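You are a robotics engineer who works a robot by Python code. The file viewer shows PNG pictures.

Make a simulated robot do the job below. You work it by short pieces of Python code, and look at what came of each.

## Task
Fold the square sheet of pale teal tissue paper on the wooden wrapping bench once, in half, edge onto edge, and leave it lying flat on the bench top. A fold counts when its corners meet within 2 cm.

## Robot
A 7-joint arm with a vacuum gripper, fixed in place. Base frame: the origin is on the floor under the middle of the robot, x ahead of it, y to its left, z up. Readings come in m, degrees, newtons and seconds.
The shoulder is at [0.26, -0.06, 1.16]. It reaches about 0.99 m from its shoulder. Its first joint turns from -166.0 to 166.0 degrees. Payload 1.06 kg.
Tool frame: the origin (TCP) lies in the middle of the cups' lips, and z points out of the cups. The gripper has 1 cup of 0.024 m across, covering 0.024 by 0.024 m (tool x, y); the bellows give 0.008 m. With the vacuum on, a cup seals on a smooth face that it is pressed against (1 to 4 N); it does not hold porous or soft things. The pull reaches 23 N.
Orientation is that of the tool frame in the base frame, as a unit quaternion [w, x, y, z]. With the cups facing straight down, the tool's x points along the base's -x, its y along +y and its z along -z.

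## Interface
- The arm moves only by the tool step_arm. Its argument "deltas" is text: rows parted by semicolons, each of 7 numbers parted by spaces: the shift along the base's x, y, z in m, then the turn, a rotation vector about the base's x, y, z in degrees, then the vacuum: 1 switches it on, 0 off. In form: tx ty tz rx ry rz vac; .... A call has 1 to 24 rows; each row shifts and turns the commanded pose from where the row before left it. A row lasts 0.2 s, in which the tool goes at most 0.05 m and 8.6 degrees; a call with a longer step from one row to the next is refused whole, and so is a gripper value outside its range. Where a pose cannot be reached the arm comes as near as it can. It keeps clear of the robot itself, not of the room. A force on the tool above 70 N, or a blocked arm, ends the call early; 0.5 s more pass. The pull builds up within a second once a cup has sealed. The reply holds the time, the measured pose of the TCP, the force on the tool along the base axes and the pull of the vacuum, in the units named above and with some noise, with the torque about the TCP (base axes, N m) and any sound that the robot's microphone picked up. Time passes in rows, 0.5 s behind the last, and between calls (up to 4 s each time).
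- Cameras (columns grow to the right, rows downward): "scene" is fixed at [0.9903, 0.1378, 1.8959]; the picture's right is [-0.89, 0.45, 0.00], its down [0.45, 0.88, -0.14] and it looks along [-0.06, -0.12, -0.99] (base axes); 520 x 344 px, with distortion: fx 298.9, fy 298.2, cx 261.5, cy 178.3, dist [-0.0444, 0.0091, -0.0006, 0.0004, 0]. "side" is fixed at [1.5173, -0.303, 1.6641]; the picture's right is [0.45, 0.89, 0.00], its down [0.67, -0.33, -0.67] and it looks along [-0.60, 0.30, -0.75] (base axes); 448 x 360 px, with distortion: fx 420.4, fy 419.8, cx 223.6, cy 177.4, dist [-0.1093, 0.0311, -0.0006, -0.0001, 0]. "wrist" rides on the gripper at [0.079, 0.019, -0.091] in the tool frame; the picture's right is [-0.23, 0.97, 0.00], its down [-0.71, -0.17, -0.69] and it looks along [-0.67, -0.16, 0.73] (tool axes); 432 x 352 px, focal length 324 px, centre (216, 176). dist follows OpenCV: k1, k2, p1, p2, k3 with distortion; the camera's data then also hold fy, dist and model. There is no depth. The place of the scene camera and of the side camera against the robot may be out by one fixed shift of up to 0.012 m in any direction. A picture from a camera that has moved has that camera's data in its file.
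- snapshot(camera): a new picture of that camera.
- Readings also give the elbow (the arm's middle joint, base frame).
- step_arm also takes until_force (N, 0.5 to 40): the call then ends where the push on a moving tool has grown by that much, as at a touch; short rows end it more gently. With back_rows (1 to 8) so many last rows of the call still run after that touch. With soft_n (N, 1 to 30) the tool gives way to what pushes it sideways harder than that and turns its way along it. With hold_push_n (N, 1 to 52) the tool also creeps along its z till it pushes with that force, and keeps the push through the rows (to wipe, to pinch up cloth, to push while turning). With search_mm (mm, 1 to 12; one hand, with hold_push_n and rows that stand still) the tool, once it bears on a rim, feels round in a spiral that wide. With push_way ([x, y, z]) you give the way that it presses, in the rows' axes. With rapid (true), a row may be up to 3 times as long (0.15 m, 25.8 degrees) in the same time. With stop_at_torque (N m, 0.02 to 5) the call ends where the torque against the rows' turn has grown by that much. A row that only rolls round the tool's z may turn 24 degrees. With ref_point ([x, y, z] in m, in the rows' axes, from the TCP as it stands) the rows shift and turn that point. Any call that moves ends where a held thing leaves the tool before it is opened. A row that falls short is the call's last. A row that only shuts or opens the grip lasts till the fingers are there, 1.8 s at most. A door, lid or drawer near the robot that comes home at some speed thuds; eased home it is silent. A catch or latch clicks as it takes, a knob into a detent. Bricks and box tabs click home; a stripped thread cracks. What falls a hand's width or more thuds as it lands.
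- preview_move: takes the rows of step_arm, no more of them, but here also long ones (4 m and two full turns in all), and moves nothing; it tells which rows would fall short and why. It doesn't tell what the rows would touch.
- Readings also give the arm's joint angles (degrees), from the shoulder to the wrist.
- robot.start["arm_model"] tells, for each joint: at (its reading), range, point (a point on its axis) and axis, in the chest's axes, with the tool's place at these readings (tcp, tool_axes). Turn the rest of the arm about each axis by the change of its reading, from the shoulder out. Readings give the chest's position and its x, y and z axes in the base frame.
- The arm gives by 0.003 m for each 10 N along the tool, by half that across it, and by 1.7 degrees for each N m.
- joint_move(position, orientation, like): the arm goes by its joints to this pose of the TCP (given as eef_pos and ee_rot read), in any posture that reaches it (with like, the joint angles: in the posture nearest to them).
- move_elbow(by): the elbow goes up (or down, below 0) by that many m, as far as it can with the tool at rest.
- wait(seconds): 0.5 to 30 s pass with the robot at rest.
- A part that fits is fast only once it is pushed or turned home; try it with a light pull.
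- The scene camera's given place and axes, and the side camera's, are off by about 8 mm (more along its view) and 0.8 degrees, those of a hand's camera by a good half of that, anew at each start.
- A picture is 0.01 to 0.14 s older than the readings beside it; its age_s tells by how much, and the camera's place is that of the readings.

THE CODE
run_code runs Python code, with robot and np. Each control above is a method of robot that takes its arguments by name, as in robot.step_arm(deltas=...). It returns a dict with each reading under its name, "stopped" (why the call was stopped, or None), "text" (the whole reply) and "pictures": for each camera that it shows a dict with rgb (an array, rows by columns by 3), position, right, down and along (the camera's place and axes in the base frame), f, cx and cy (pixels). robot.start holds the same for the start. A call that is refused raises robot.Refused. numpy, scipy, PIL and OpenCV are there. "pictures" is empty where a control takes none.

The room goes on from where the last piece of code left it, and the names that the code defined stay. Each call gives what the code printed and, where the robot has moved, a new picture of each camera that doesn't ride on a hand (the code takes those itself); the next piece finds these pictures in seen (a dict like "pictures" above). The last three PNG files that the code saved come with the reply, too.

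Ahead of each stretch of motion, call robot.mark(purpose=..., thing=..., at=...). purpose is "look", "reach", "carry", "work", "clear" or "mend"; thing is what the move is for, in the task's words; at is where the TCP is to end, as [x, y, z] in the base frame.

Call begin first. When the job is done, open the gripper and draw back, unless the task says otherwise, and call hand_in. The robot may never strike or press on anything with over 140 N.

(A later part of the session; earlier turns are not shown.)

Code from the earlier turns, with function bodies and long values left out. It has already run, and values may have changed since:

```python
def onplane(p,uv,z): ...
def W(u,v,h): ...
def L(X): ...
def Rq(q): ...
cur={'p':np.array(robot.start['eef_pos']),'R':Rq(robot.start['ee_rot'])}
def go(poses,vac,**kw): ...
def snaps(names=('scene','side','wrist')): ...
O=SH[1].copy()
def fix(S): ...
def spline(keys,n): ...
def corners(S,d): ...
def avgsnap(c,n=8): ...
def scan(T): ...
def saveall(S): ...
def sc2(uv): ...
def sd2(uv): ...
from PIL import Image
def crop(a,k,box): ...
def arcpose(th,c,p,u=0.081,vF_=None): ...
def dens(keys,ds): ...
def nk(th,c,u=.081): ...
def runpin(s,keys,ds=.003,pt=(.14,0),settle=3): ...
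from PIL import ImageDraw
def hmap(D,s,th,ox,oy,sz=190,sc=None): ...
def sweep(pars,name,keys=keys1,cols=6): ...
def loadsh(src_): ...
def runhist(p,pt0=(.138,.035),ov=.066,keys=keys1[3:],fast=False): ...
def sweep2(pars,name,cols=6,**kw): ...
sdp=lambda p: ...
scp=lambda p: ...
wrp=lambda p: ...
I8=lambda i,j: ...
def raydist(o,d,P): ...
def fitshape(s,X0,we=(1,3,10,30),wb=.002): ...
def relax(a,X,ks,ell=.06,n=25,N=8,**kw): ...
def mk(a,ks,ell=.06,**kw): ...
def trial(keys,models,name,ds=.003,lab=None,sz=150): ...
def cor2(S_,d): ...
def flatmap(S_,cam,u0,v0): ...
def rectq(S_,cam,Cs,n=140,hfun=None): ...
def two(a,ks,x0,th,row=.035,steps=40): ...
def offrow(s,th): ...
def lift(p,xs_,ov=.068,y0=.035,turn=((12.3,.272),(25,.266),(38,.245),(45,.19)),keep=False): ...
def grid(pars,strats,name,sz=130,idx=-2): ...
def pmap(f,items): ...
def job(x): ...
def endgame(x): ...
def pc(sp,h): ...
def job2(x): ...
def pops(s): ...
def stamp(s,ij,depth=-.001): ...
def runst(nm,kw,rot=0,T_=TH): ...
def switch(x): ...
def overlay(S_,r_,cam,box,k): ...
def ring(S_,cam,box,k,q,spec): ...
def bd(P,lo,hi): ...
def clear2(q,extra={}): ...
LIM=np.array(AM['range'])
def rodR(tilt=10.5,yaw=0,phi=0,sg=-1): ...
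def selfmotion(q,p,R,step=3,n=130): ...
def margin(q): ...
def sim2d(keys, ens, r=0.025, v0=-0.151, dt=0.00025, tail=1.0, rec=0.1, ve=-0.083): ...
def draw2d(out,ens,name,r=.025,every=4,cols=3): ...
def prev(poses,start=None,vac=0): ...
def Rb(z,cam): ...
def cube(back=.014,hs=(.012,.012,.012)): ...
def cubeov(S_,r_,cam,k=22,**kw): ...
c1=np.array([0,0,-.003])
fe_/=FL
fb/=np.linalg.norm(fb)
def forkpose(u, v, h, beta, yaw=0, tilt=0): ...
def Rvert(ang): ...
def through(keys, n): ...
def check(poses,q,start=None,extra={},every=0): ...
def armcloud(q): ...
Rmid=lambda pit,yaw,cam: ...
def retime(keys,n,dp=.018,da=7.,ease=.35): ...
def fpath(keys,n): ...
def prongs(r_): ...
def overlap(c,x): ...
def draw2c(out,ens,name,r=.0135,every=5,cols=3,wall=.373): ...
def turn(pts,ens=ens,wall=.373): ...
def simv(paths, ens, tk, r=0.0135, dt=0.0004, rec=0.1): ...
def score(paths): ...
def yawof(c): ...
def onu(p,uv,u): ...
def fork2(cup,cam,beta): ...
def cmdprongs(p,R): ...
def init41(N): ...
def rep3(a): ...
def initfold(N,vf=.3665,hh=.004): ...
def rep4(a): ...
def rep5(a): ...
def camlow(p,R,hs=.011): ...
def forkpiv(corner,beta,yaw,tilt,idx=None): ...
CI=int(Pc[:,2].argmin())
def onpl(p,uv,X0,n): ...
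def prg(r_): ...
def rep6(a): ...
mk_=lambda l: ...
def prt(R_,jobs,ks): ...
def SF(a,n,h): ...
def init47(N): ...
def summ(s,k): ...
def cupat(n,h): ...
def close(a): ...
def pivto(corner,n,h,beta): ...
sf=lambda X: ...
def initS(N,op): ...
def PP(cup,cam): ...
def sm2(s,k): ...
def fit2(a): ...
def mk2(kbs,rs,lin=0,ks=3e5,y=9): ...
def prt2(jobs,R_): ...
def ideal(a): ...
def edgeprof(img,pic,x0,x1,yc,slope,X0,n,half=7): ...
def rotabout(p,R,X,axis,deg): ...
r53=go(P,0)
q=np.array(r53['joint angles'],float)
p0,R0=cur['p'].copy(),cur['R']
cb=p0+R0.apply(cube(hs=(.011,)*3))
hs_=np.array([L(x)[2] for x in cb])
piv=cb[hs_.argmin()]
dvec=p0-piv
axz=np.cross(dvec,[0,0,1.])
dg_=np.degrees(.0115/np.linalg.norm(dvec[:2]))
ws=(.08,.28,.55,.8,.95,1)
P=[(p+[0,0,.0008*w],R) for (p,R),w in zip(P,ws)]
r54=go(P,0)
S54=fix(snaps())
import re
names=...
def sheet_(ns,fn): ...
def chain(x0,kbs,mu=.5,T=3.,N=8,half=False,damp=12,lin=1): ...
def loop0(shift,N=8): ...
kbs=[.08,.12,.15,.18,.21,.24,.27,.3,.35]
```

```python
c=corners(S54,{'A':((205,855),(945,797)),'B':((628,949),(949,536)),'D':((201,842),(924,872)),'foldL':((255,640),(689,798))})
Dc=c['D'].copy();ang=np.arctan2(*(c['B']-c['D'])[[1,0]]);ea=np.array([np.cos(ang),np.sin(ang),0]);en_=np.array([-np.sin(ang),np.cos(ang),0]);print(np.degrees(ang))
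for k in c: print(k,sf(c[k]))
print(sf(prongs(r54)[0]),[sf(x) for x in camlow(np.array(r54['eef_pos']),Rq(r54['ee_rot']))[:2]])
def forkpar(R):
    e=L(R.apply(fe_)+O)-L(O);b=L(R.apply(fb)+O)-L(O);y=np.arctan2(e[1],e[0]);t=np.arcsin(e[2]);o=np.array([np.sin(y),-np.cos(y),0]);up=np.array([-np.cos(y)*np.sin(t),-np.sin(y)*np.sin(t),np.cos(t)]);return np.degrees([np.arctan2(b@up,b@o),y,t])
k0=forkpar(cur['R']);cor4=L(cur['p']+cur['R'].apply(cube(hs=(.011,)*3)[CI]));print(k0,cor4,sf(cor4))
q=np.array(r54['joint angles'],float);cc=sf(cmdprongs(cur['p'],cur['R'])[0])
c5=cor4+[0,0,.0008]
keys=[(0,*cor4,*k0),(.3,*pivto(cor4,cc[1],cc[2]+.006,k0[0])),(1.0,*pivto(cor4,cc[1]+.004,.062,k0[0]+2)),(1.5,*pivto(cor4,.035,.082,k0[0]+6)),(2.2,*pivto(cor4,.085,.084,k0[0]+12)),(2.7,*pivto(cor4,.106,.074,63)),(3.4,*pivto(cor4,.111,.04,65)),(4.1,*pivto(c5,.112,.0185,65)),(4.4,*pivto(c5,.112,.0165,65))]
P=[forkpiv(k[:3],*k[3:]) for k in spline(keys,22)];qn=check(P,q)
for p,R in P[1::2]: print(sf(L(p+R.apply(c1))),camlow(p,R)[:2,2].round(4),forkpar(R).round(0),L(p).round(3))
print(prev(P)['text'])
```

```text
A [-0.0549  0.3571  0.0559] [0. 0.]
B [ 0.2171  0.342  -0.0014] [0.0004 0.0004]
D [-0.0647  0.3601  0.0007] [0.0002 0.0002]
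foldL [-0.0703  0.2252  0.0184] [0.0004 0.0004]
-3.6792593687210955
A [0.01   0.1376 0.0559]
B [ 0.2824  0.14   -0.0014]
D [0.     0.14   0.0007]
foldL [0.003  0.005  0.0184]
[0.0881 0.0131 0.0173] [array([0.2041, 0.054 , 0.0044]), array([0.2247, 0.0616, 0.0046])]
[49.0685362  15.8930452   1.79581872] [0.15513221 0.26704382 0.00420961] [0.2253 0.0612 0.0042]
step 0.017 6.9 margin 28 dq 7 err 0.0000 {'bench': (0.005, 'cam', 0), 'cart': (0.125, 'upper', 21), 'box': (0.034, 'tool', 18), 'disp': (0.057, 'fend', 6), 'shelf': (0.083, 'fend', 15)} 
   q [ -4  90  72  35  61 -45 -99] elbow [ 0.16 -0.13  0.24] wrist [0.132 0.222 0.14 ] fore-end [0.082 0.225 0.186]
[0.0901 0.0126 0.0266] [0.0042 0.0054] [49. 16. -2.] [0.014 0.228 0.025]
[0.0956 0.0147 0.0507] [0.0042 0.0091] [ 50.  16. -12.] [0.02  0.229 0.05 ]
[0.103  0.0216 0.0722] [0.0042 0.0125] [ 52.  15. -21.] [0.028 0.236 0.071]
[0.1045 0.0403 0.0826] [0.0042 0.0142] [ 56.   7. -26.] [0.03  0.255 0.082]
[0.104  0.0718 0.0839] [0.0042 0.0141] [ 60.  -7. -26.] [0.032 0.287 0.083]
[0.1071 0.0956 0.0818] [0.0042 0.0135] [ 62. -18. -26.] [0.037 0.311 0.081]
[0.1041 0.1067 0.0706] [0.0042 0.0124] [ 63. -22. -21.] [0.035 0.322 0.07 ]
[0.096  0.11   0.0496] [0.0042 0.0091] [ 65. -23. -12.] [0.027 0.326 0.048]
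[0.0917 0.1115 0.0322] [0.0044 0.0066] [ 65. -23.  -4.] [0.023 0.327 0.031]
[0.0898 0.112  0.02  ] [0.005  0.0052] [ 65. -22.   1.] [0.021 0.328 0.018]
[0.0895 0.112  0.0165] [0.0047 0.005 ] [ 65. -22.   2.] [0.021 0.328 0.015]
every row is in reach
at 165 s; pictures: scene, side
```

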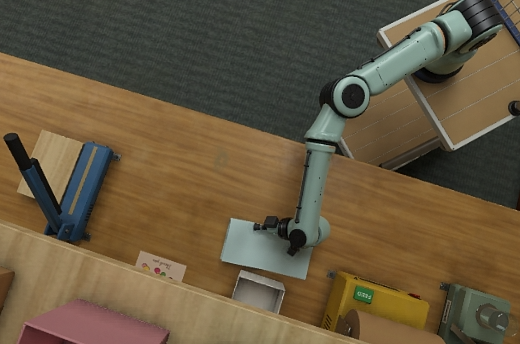

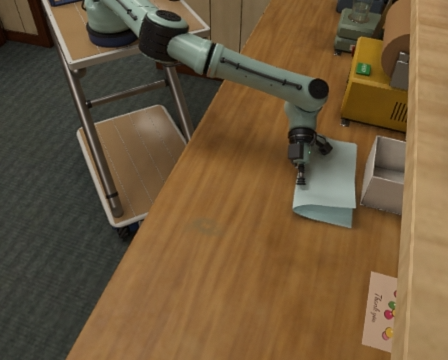

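```python
keysA=keys[:5]+[(2.55,*pivto(cor4,.100,.081,62.5)),(2.8,*pivto(cor4,.103,.079,63))]
P=[forkpiv(k[:3],*k[3:]) for k in spline(keysA,14)];qn=check(P,q)
robot.mark(purpose='work',thing='open edges of the tissue paper',at=[float(x) for x in P[-1][0]])
r55=go(P,0)
S55=fix(snaps()); saveall(S55); print(camlow(np.array(r55['eef_pos']),Rq(r55['ee_rot']))[:2])
```

```text
step 0.017 6.9 margin 28 dq 6 err 0.0000 {'bench': (0.005, 'cam', 0), 'cart': (0.132, 'upper', 0), 'box': (0.044, 'tool', 13), 'disp': (0.057, 'fend', 6), 'shelf': (0.096, 'fend', 13)} 
   q [ -5  82  59  56  29 -57 -63] elbow [ 0.16 -0.13  0.3 ] wrist [0.186 0.195 0.125] fore-end [0.186 0.219 0.189]
t 168.4 L [0.0387 0.3172 0.0783] z [-0.75   0.621 -0.229] F [0.0, 0.2, 0.3] pull 0.2 stop None q [-4.5, 81.5, 59.2, 57.5, 28.1, -58.0, -62.5]
[[0.15505585 0.26638124 0.00322974]
 [0.16613065 0.28311005 0.01225724]]
at 168 s; pictures: scene, side, wrist.png, scene.png, side.png
```

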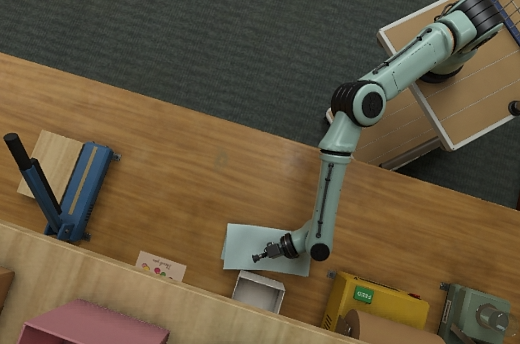

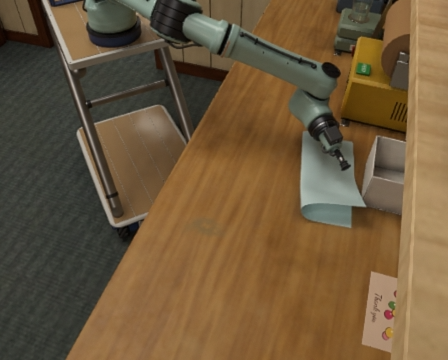

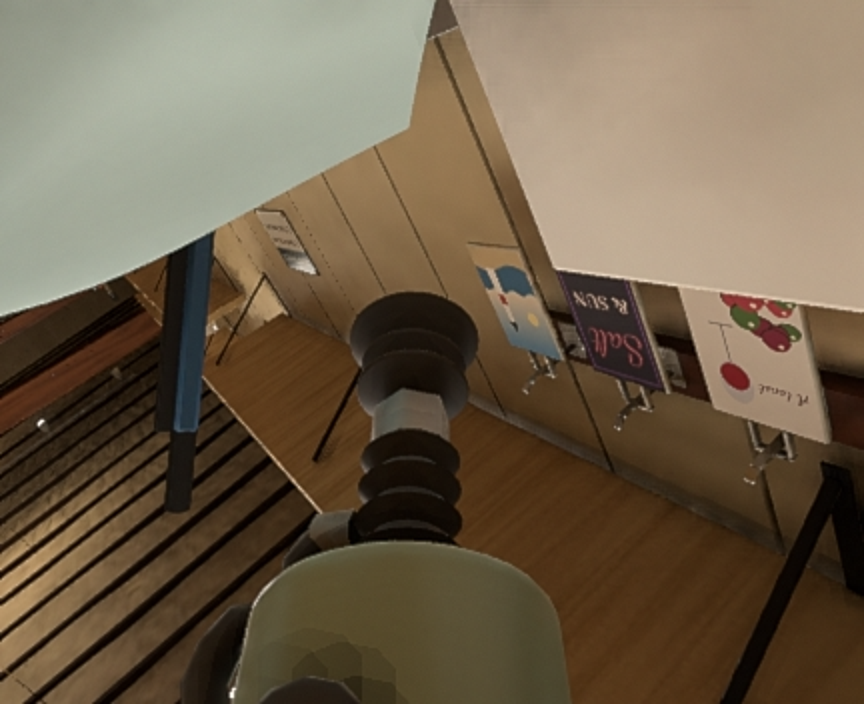

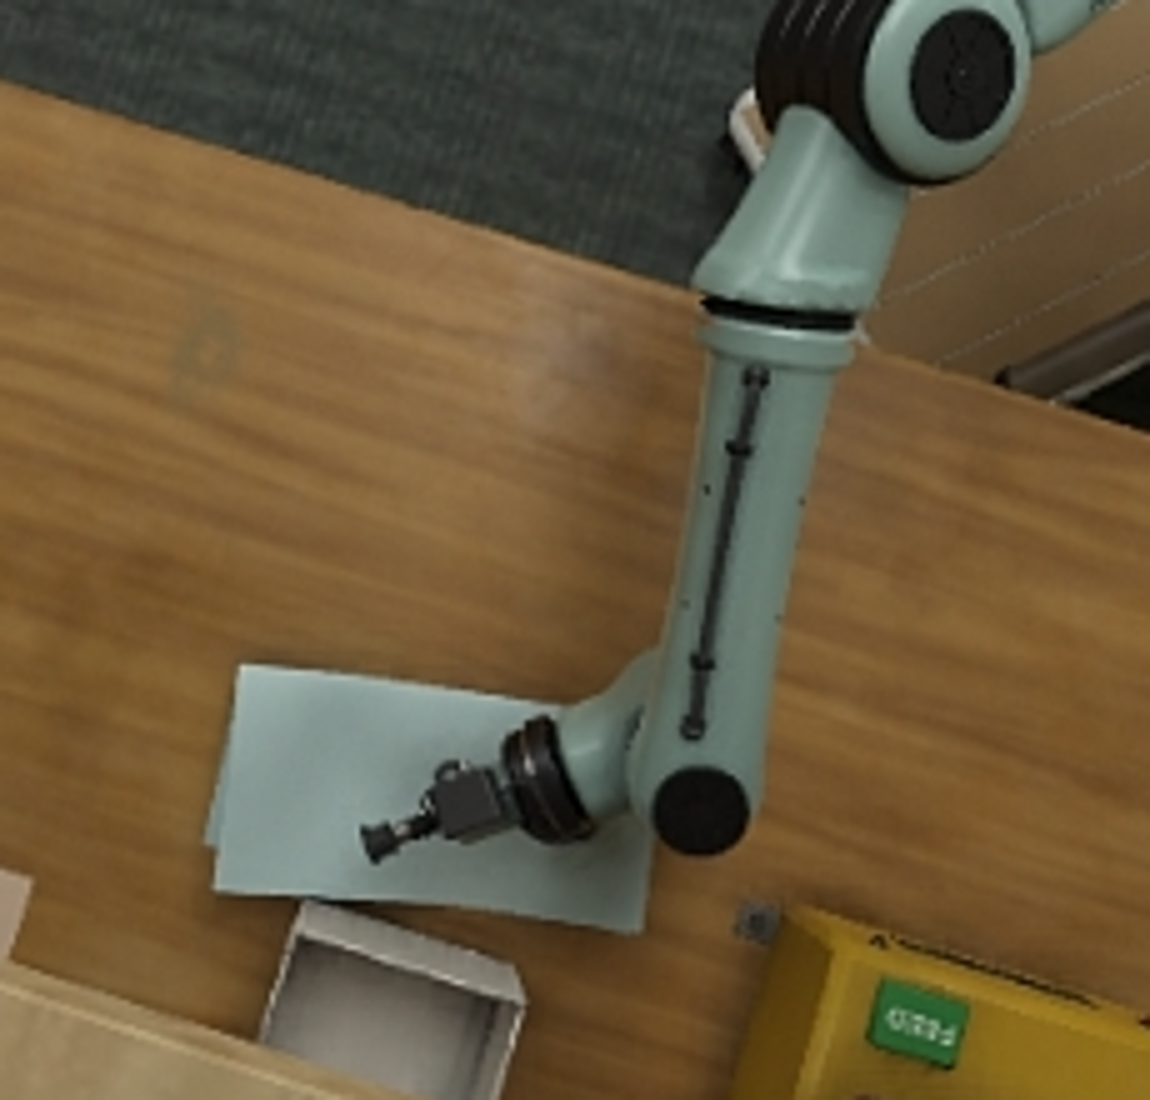

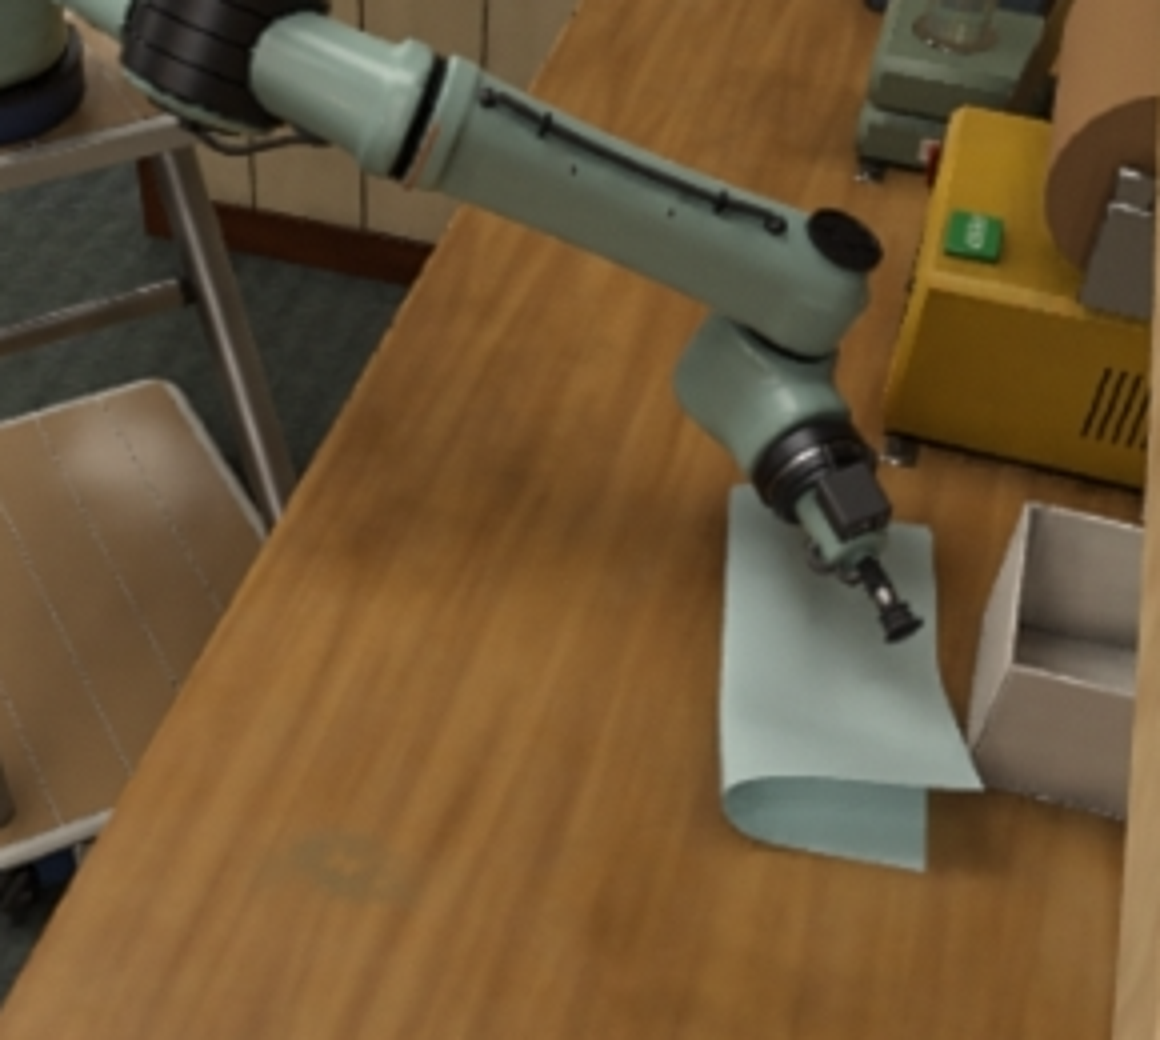

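```python
Sd=avgsnap('side',8);Sc=avgsnap('scene',8)
crop(Sd['rgb'],10,(270,110,385,235)).save('a.png');crop(Sc['rgb'],10,(210,198,325,300)).save('b.png')
c=corners(S55,{'A':((214,891),(984,791)),'B':((643,933),(931,526)),'D':((204,843),(924,871)),'foldL':((239,664),(722,800)),})
Dc=c['D'].copy();ang=np.arctan2(*(c['B']-c['D'])[[1,0]]);ea=np.array([np.cos(ang),np.sin(ang),0]);en_=np.array([-np.sin(ang),np.cos(ang),0]);print(np.degrees(ang))
for k in c: print(k,sf(c[k]))
print(sf(prongs(r55)[0]),[sf(x) for x in camlow(np.array(r55['eef_pos']),Rq(r55['ee_rot']))[:2]])
oa=(c['A']-Dc)@ea;pr=[]
for px,w in [((984,791),1),((900,785),.9),((830,777),.8),((770,776),.7),((735,784),.55),((722,803),.35),((735,828),.15),((770,845),.05),((840,858),0),((924,871),0)]:
    X=onpl(Sd,sd2(px),Dc+ea*oa*w,ea);pr.append(sf(X)[1:]);print(px,pr[-1])
print('len',np.linalg.norm(np.diff(pr,axis=0),axis=1).cumsum().round(3))
```

```text
A [-0.043   0.3766  0.0547] [0.0006 0.0006]
B [ 0.2235  0.3294 -0.002 ] [0.0003 0.0003]
D [-0.0628  0.3603 -0.0008] [0.0002 0.0002]
foldL [-0.0742  0.2427  0.0289] [0.0001 0.0001]
-6.155093920709517
A [0.0179 0.1583 0.0547]
B [ 0.2879  0.14   -0.002 ]
D [ 0.      0.14   -0.0008]
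foldL [0.0013 0.0219 0.0289]
[0.1079 0.1064 0.079 ] [array([0.2267, 0.07  , 0.0032]), array([0.2359, 0.0878, 0.0123])]
(984, 791) [0.1589 0.0548]
(900, 785) [0.1146 0.0499]
(830, 777) [0.0769 0.0486]
(770, 776) [0.0452 0.0428]
(735, 784) [0.0276 0.0341]
(722, 803) [0.0229 0.02  ]
(735, 828) [0.0329 0.0043]
(770, 845) [ 0.0541 -0.0031]
(840, 858) [ 0.0935 -0.0025]
(924, 871) [ 0.1402 -0.0008]
len [0.045 0.082 0.115 0.134 0.149 0.168 0.19  0.229 0.276]
at 169 s; pictures: a.png, b.png
```

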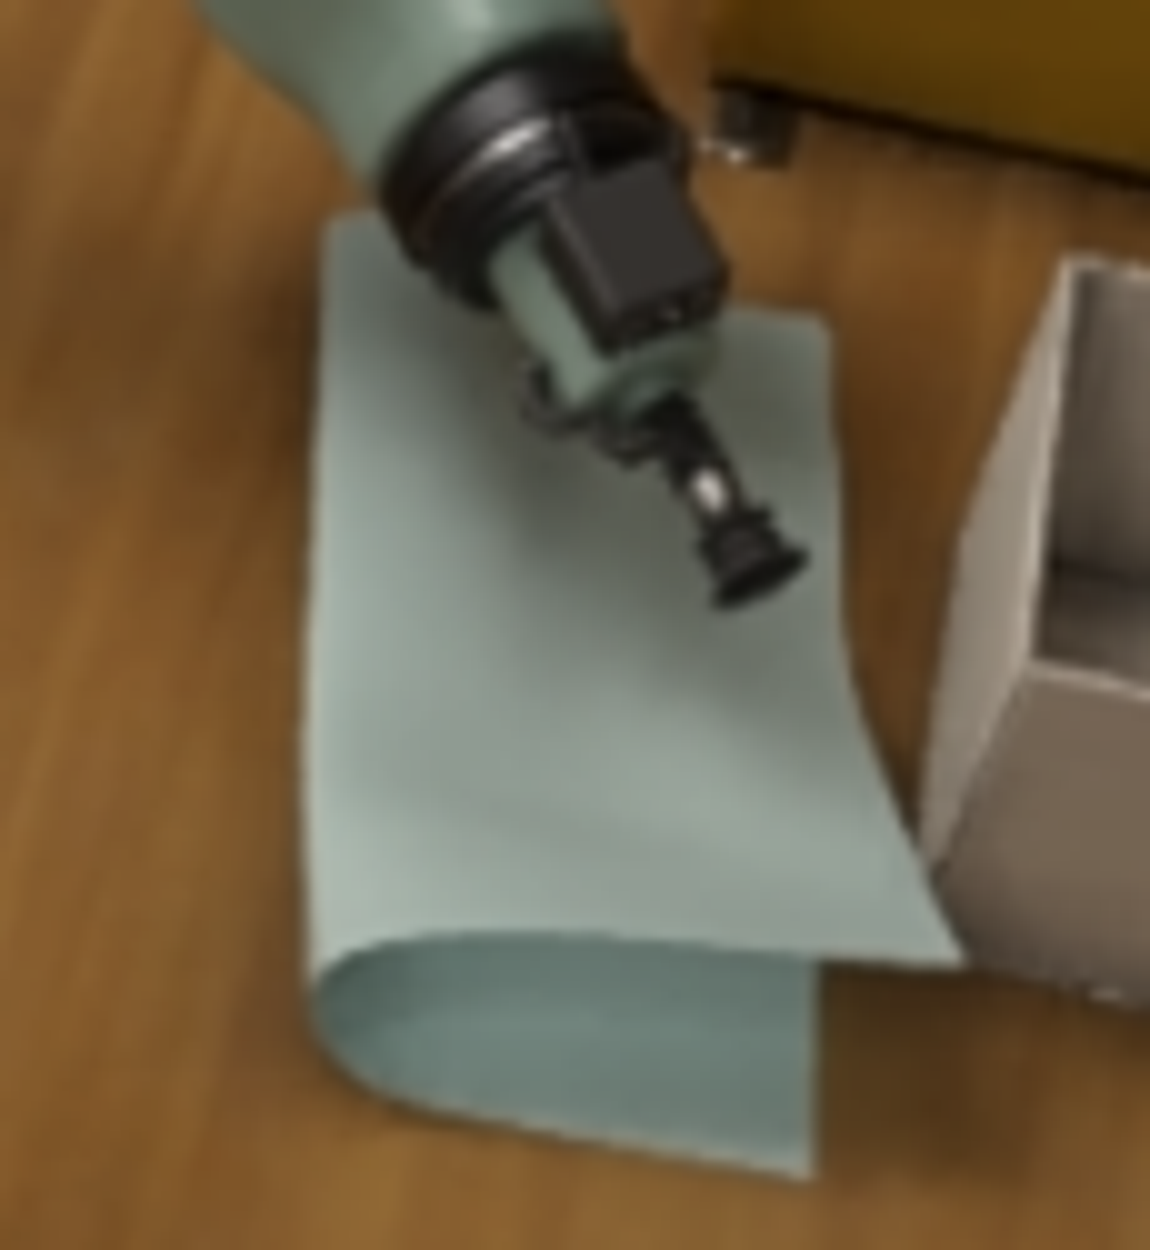

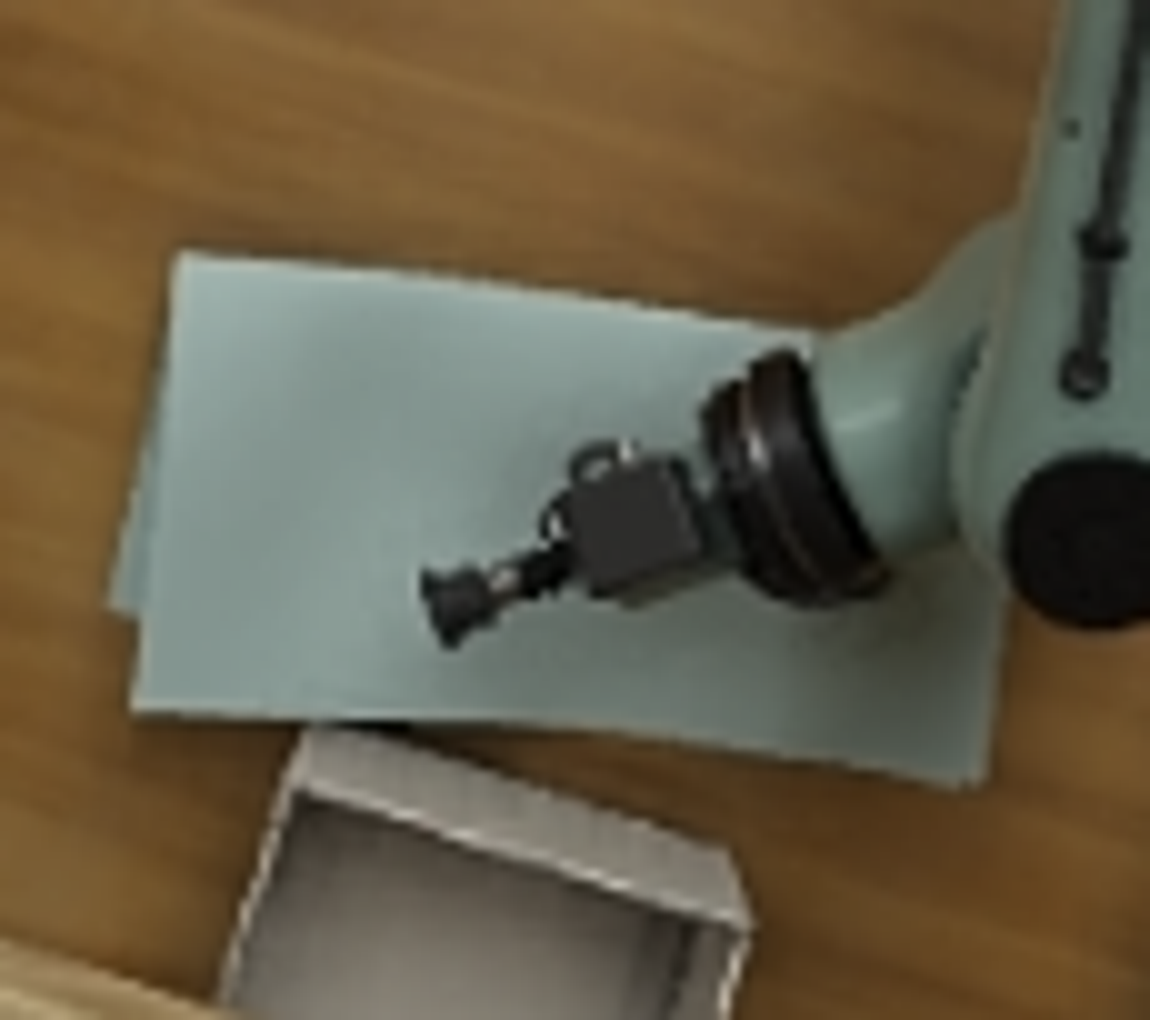

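```python
def liplow(p,R):
    z=R.apply([0,0,1.]);d=np.array([0,0,-1.])-z*(-z[2]);return p+.012*d/np.linalg.norm(d)
def forklip(pt,beta,yaw,tilt):
    p,R=forkpose(0,0,0,beta,yaw,tilt);return p+W(*pt)-liplow(p,R),R
q=np.array(r55['joint angles'],float)
k0=forkpar(cur['R']);l0=L(liplow(cur['p'],cur['R']));print(k0,l0,sf(l0))
kA=pivto(cor4+[0,0,.0005],.1075,.04,65);kB=pivto(cor4+[-.002,0,.002],.107,.0125,65)
def lipkey(k): p,R=forkpiv(k[:3],*k[3:]);return (*L(liplow(p,R)),*k[3:])
a=np.array(lipkey(kA));b=np.array(lipkey(kB));b[2]=0.0003;print(a,b)
keys=[(0,*l0,*k0),(.25,*lipkey(pivto(cor4,.107,.075,63.3))),(.9,*a),(1.6,*(b+[0,0,.002,0,0,-1])),(1.8,*b),(2.1,*(b+[0,0,0,0,0,2])),(3.9,*(b+[0,0,0,0,0,28])),(4.2,*(b+[0,0,0,0,0,30]))]
P=[forklip(k[:3],*k[3:]) for k in spline(keys,21)];qn=check(P,q)
for p,R in P[::2]: print(sf(L(liplow(p,R))),[sf(x) for x in camlow(p,R)[:1]],forkpar(R).round(0))
print(prev(P)['text'])
```

```text
[ 63.         -21.46741394 -24.30715161] [0.04037859 0.31630811 0.06663094] [0.1073 0.1073 0.0666]
[  0.02630891   0.31613522   0.02812277  65.         -19.49710558  -7.46261973] [  0.02142028   0.31479014   0.0003      65.         -18.98444438   4.10190418]
step 0.014 5.4 margin -24 dq 49 err 0.0553 {'bench': (-0.019, 'tool', 20), 'cart': (0.113, 'upper', 20), 'box': (0.039, 'tool', 14), 'disp': (0.09, 'fend', 0), 'shelf': (0.082, 'fend', 3)} 
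   q [  -2   99  103   27   71  -66 -122] elbow [ 0.15 -0.14  0.2 ] wrist [0.077 0.216 0.17 ] fore-end [0.011 0.196 0.174]
[0.1057 0.1069 0.0637] [array([0.2266, 0.0706, 0.0042])] [ 63. -21. -23.]
[0.0986 0.1062 0.0455] [array([0.2272, 0.0705, 0.0043])] [ 64. -20. -15.]
[0.0923 0.1055 0.0237] [array([0.2265, 0.0707, 0.0047])] [ 65. -19.  -6.]
[0.0891 0.1041 0.0071] [array([0.225 , 0.0704, 0.0044])] [ 65. -19.   1.]
[0.0886 0.1038 0.0003] [array([0.2032, 0.0751, 0.004 ])] [ 65. -19.   4.]
[0.0886 0.1038 0.0003] [array([0.2031, 0.0754, 0.01  ])] [ 65. -19.   7.]
[0.0886 0.1038 0.0003] [array([0.2021, 0.0763, 0.0209])] [ 65. -19.  12.]
[0.0886 0.1038 0.0003] [array([0.1996, 0.0778, 0.0345])] [ 65. -19.  19.]
[0.0886 0.1038 0.0003] [array([0.1959, 0.0799, 0.0477])] [ 65. -19.  26.]
[0.0886 0.1038 0.0003] [array([0.1923, 0.0819, 0.0577])] [ 65. -19.  31.]
[0.0886 0.1038 0.0003] [array([0.1901, 0.0831, 0.0631])] [ 65. -19.  34.]
every row is in reach
at 169 s; pictures: scene, side
```

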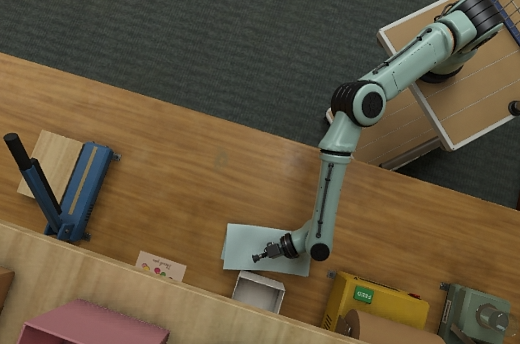

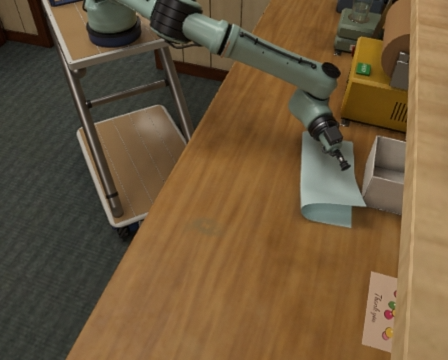

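```python
kA=pivto(cor4+[0,0,.0005],.1075,.04,60);kB=pivto(cor4+[-.002,0,.002],.107,.0125,58)
a=np.array(lipkey(kA));b=np.array(lipkey(kB));b[2]=0.0003;print(a,b)
keys=[(0,*l0,*k0),(.25,*lipkey(pivto(cor4,.107,.075,62.6))),(.9,*a),(1.6,*(b+[0,0,.002,.2,0,-1])),(1.8,*b),(2.1,*(b+[0,0,0,-.5,.3,2])),(3.9,*(b+[0,0,0,-10,5,28])),(4.2,*(b+[0,0,0,-11,5.5,30]))]
P=[forklip(k[:3],*k[3:]) for k in spline(keys,21)];qn=check(P,q,every=4)
for p,R in P[::2]: print(sf(L(liplow(p,R))),[sf(x) for x in camlow(p,R)[:1]],forkpar(R).round(0))
print(prev(P)['text'],LIM)
```

```text
[  0.02590569   0.31618697   0.02802904  60.         -20.09377062  -7.33340291] [  0.02066993   0.31477823   0.0003      58.         -19.79822311   4.26436864]
    0 q [ -4  82  60  56  30 -57 -64] elbow [ 0.16 -0.13  0.3 ] wrist [0.184 0.196 0.126] fore-end [0.181 0.219 0.19 ]
    4 q [ -2  87  67  46  47 -46 -78] elbow [ 0.15 -0.14  0.27] wrist [0.146 0.203 0.134] fore-end [0.113 0.218 0.192]
    8 q [ -1  91  72  39  59 -43 -89] elbow [ 0.15 -0.14  0.24] wrist [0.122 0.207 0.132] fore-end [0.073 0.212 0.18 ]
    12 q [ -1  93  78  34  67 -44 -98] elbow [ 0.15 -0.14  0.23] wrist [0.106 0.212 0.147] fore-end [0.047 0.208 0.182]
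    16 q [  -3   96   87   25   79  -47 -107] elbow [ 0.16 -0.14  0.22] wrist [0.077 0.218 0.164] fore-end [0.013 0.2   0.177]
    20 q [  -5   97   93   17   85  -49 -111] elbow [ 0.17 -0.13  0.21] wrist [0.06 0.22 0.17] fore-end [-0.003  0.194  0.17 ]
step 0.014 5.5 margin 15 dq 6 err 0.0000 {'bench': (0.0, 'tool', 8), 'cart': (0.115, 'upper', 20), 'box': (0.038, 'tool', 17), 'disp': (0.091, 'fend', 0), 'shelf': (0.09, 'fend', 3)} 
   q [  -5   97   93   17   85  -49 -111] elbow [ 0.17 -0.13  0.21] wrist [0.06 0.22 0.17] fore-end [-0.003  0.194  0.17 ]
[0.1056 0.1069 0.0637] [array([0.2266, 0.0706, 0.0042])] [ 63. -21. -23.]
[0.0984 0.1062 0.0454] [array([0.2272, 0.0705, 0.0043])] [ 61. -20. -15.]
[0.0918 0.1055 0.0236] [array([0.2264, 0.0707, 0.0047])] [ 60. -20.  -5.]
[0.0884 0.104  0.0071] [array([0.225 , 0.0703, 0.0046])] [ 59. -20.   1.]
[0.0879 0.1037 0.0003] [array([0.2033, 0.0754, 0.0041])] [ 58. -20.   4.]
[0.0879 0.1037 0.0003] [array([0.2035, 0.0768, 0.0102])] [ 57. -19.   7.]
[0.0879 0.1037 0.0003] [array([0.2033, 0.0799, 0.0212])] [ 56. -18.  13.]
[0.0879 0.1037 0.0003] [array([0.2018, 0.0844, 0.0351])] [ 53. -17.  19.]
[0.0879 0.1037 0.0003] [array([0.1989, 0.0892, 0.0486])] [ 51. -16.  26.]
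[0.0879 0.1037 0.0003] [array([0.1957, 0.0933, 0.059 ])] [ 48. -15.  31.]
[0.0879 0.1037 0.0003] [array([0.1936, 0.0958, 0.0647])] [ 47. -14.  34.]
every row is in reach [[-164.  164.]
 [ -84.  118.]
 [-147.  147.]
 [   2.  147.]
 [-164.  164.]
 [-115.  115.]
 [-172.  172.]]
at 169 s; pictures: scene, side
```

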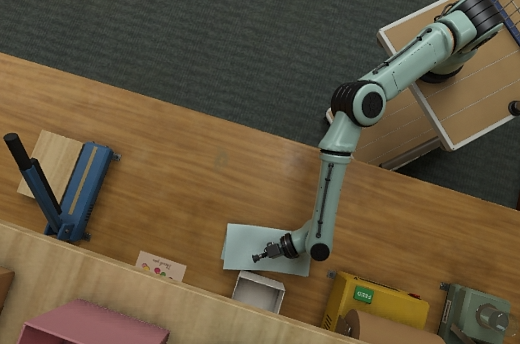

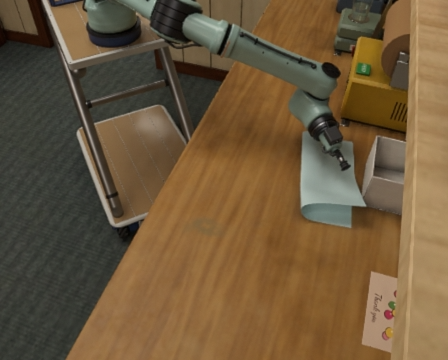

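```python
keys=[(0,*l0,*k0),(.25,*lipkey(pivto(cor4,.107,.075,62.6))),(.9,*a),(1.6,*(b+[0,0,.002,.2,0,-1])),(1.8,*b),(2.1,*(b+[0,0,0,-.5,.3,2])),(3.7,*(b+[0,0,0,-9,5,23])),(4.0,*(b+[0,0,0,-10,5.5,25]))]
P=[forklip(k[:3],*k[3:]) for k in spline(keys,20)];qn=check(P,q)
robot.mark(purpose='work',thing='open edges of the tissue paper',at=[float(x) for x in P[-1][0]])
r56=go(P,0)
S56=fix(snaps()); saveall(S56); print(L(liplow(np.array(r56['eef_pos']),Rq(r56['ee_rot']))),camlow(np.array(r56['eef_pos']),Rq(r56['ee_rot']))[:2])
```

```text
step 0.014 5.5 margin 22 dq 6 err 0.0000 {'bench': (0.0, 'tool', 8), 'cart': (0.117, 'upper', 17), 'box': (0.039, 'tool', 16), 'disp': (0.091, 'fend', 0), 'shelf': (0.09, 'fend', 3)} 
   q [  -3   96   89   24   81  -47 -105] elbow [ 0.16 -0.14  0.21] wrist [0.072 0.218 0.165] fore-end [0.008 0.198 0.175]
t 173.0 L [0.0165 0.3236 0.0078] z [-0.291  0.535 -0.793] F [-0.3, 0.8, 1.0] pull 0.0 stop None q [-2.4, 95.3, 86.1, 25.5, 81.6, -46.9, -102.9]
[0.02102556 0.31523561 0.0005384 ] [[0.12935765 0.29411291 0.05450428]
 [0.14832622 0.28969263 0.06473435]]
at 173 s; pictures: scene, side, wrist.png, scene.png, side.png
```

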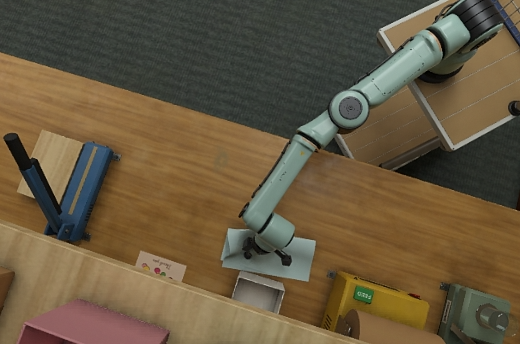

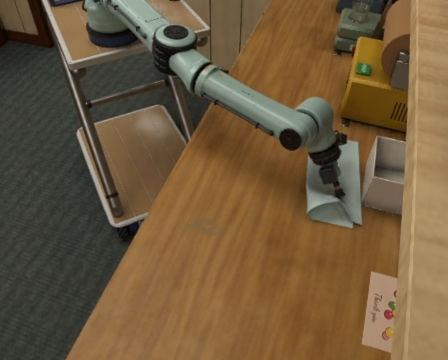

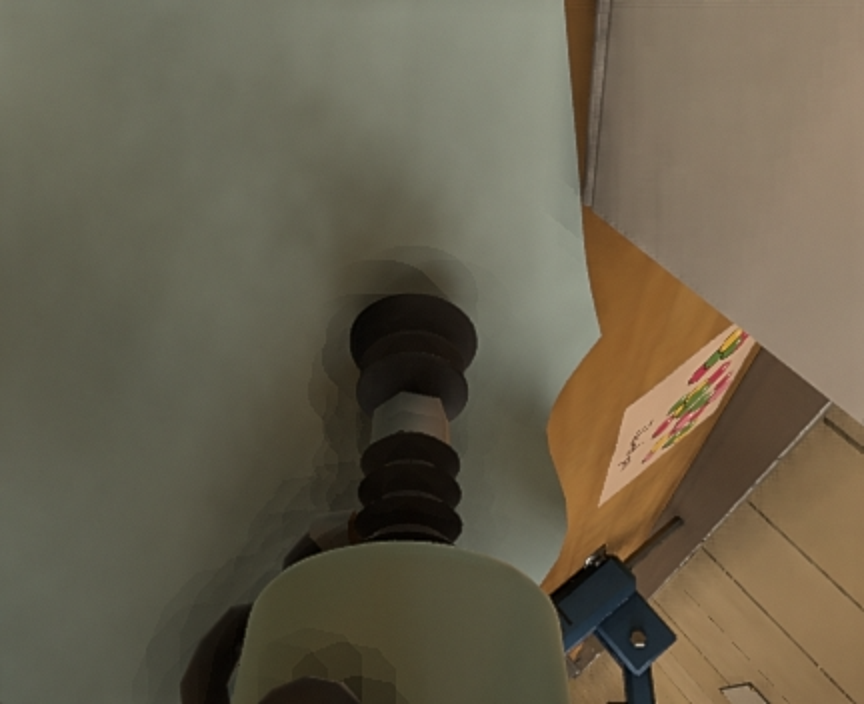

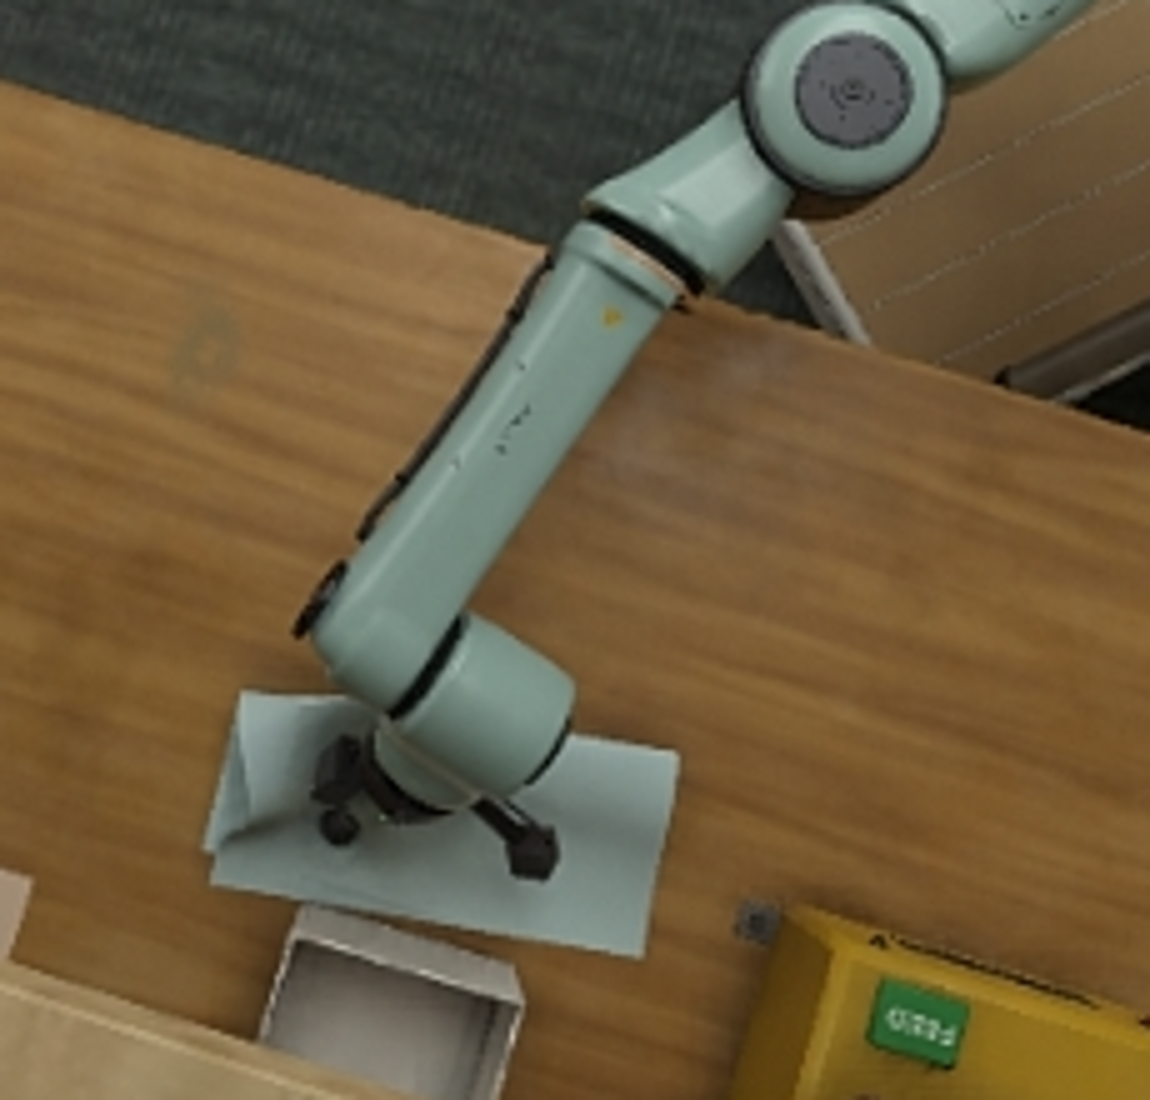

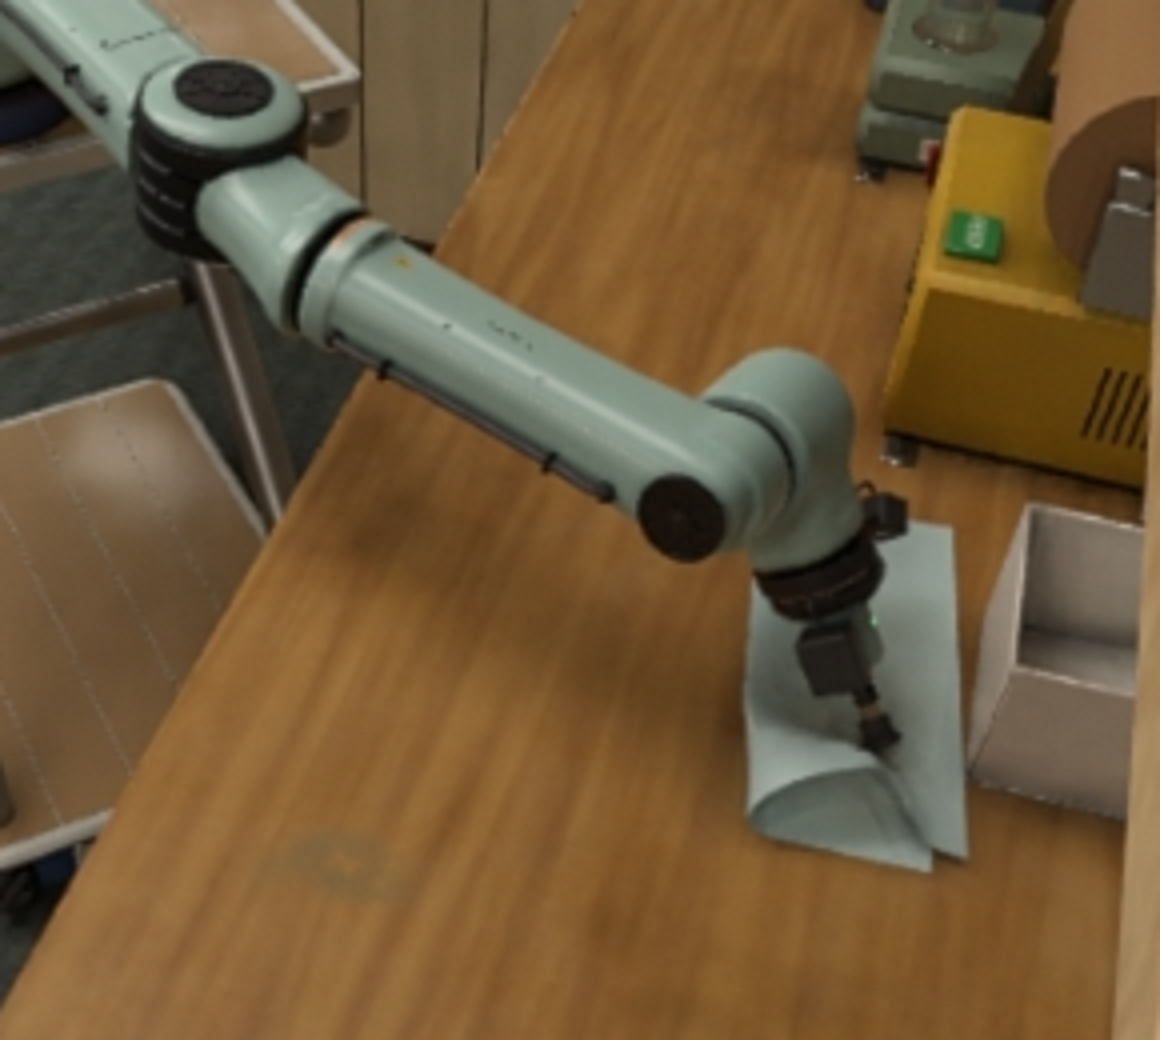

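```python
Sd=avgsnap('side',8);Sc=avgsnap('scene',8)
crop(Sd['rgb'],12,(290,130,375,235)).save('a.png');crop(Sc['rgb'],10,(210,215,325,300)).save('b.png')
c=corners(S56,{'A':((210,884),(969,860)),'B':((644,958),(951,527)),'D':((204,850),(932,870)),'foldL':((241,690),(748,820)),'ridge':((249,820),(868,766))})
Dc=c['D'].copy();ang=np.radians(-6);ea=np.array([np.cos(ang),np.sin(ang),0]);en_=np.array([-np.sin(ang),np.cos(ang),0])
for k in c: print(k,sf(c[k]))
for h_ in (0,.015,.03): print('foldR',sf(L(onplane(Sc,[sc2((679,753))],W(0,0,h_)[2])[0])))
print(sf(L(liplow(np.array(r56['eef_pos']),Rq(r56['ee_rot'])))))
```

```text
A [-0.0506  0.383   0.0036] [0.0002 0.0002]
B [ 0.2288  0.3435 -0.0032] [0.0006 0.0006]
D [-0.0613  0.3644  0.    ] [0.0002 0.0002]
foldL [-0.0695  0.2592  0.0117] [0.0002 0.0002]
ridge [-0.037   0.3227  0.0459] [0.0077 0.0077]
A [0.0087 0.1596 0.0036]
B [ 0.2907  0.1496 -0.0032]
D [0.   0.14 0.  ]
foldL [0.0029 0.0345 0.0117]
ridge [0.0285 0.1011 0.0459]
foldR [ 0.2884  0.0177 -0.    ]
foldR [0.2856 0.0171 0.015 ]
foldR [0.2828 0.0165 0.03  ]
[0.087  0.0997 0.0005]
at 173 s; pictures: a.png, b.png
```

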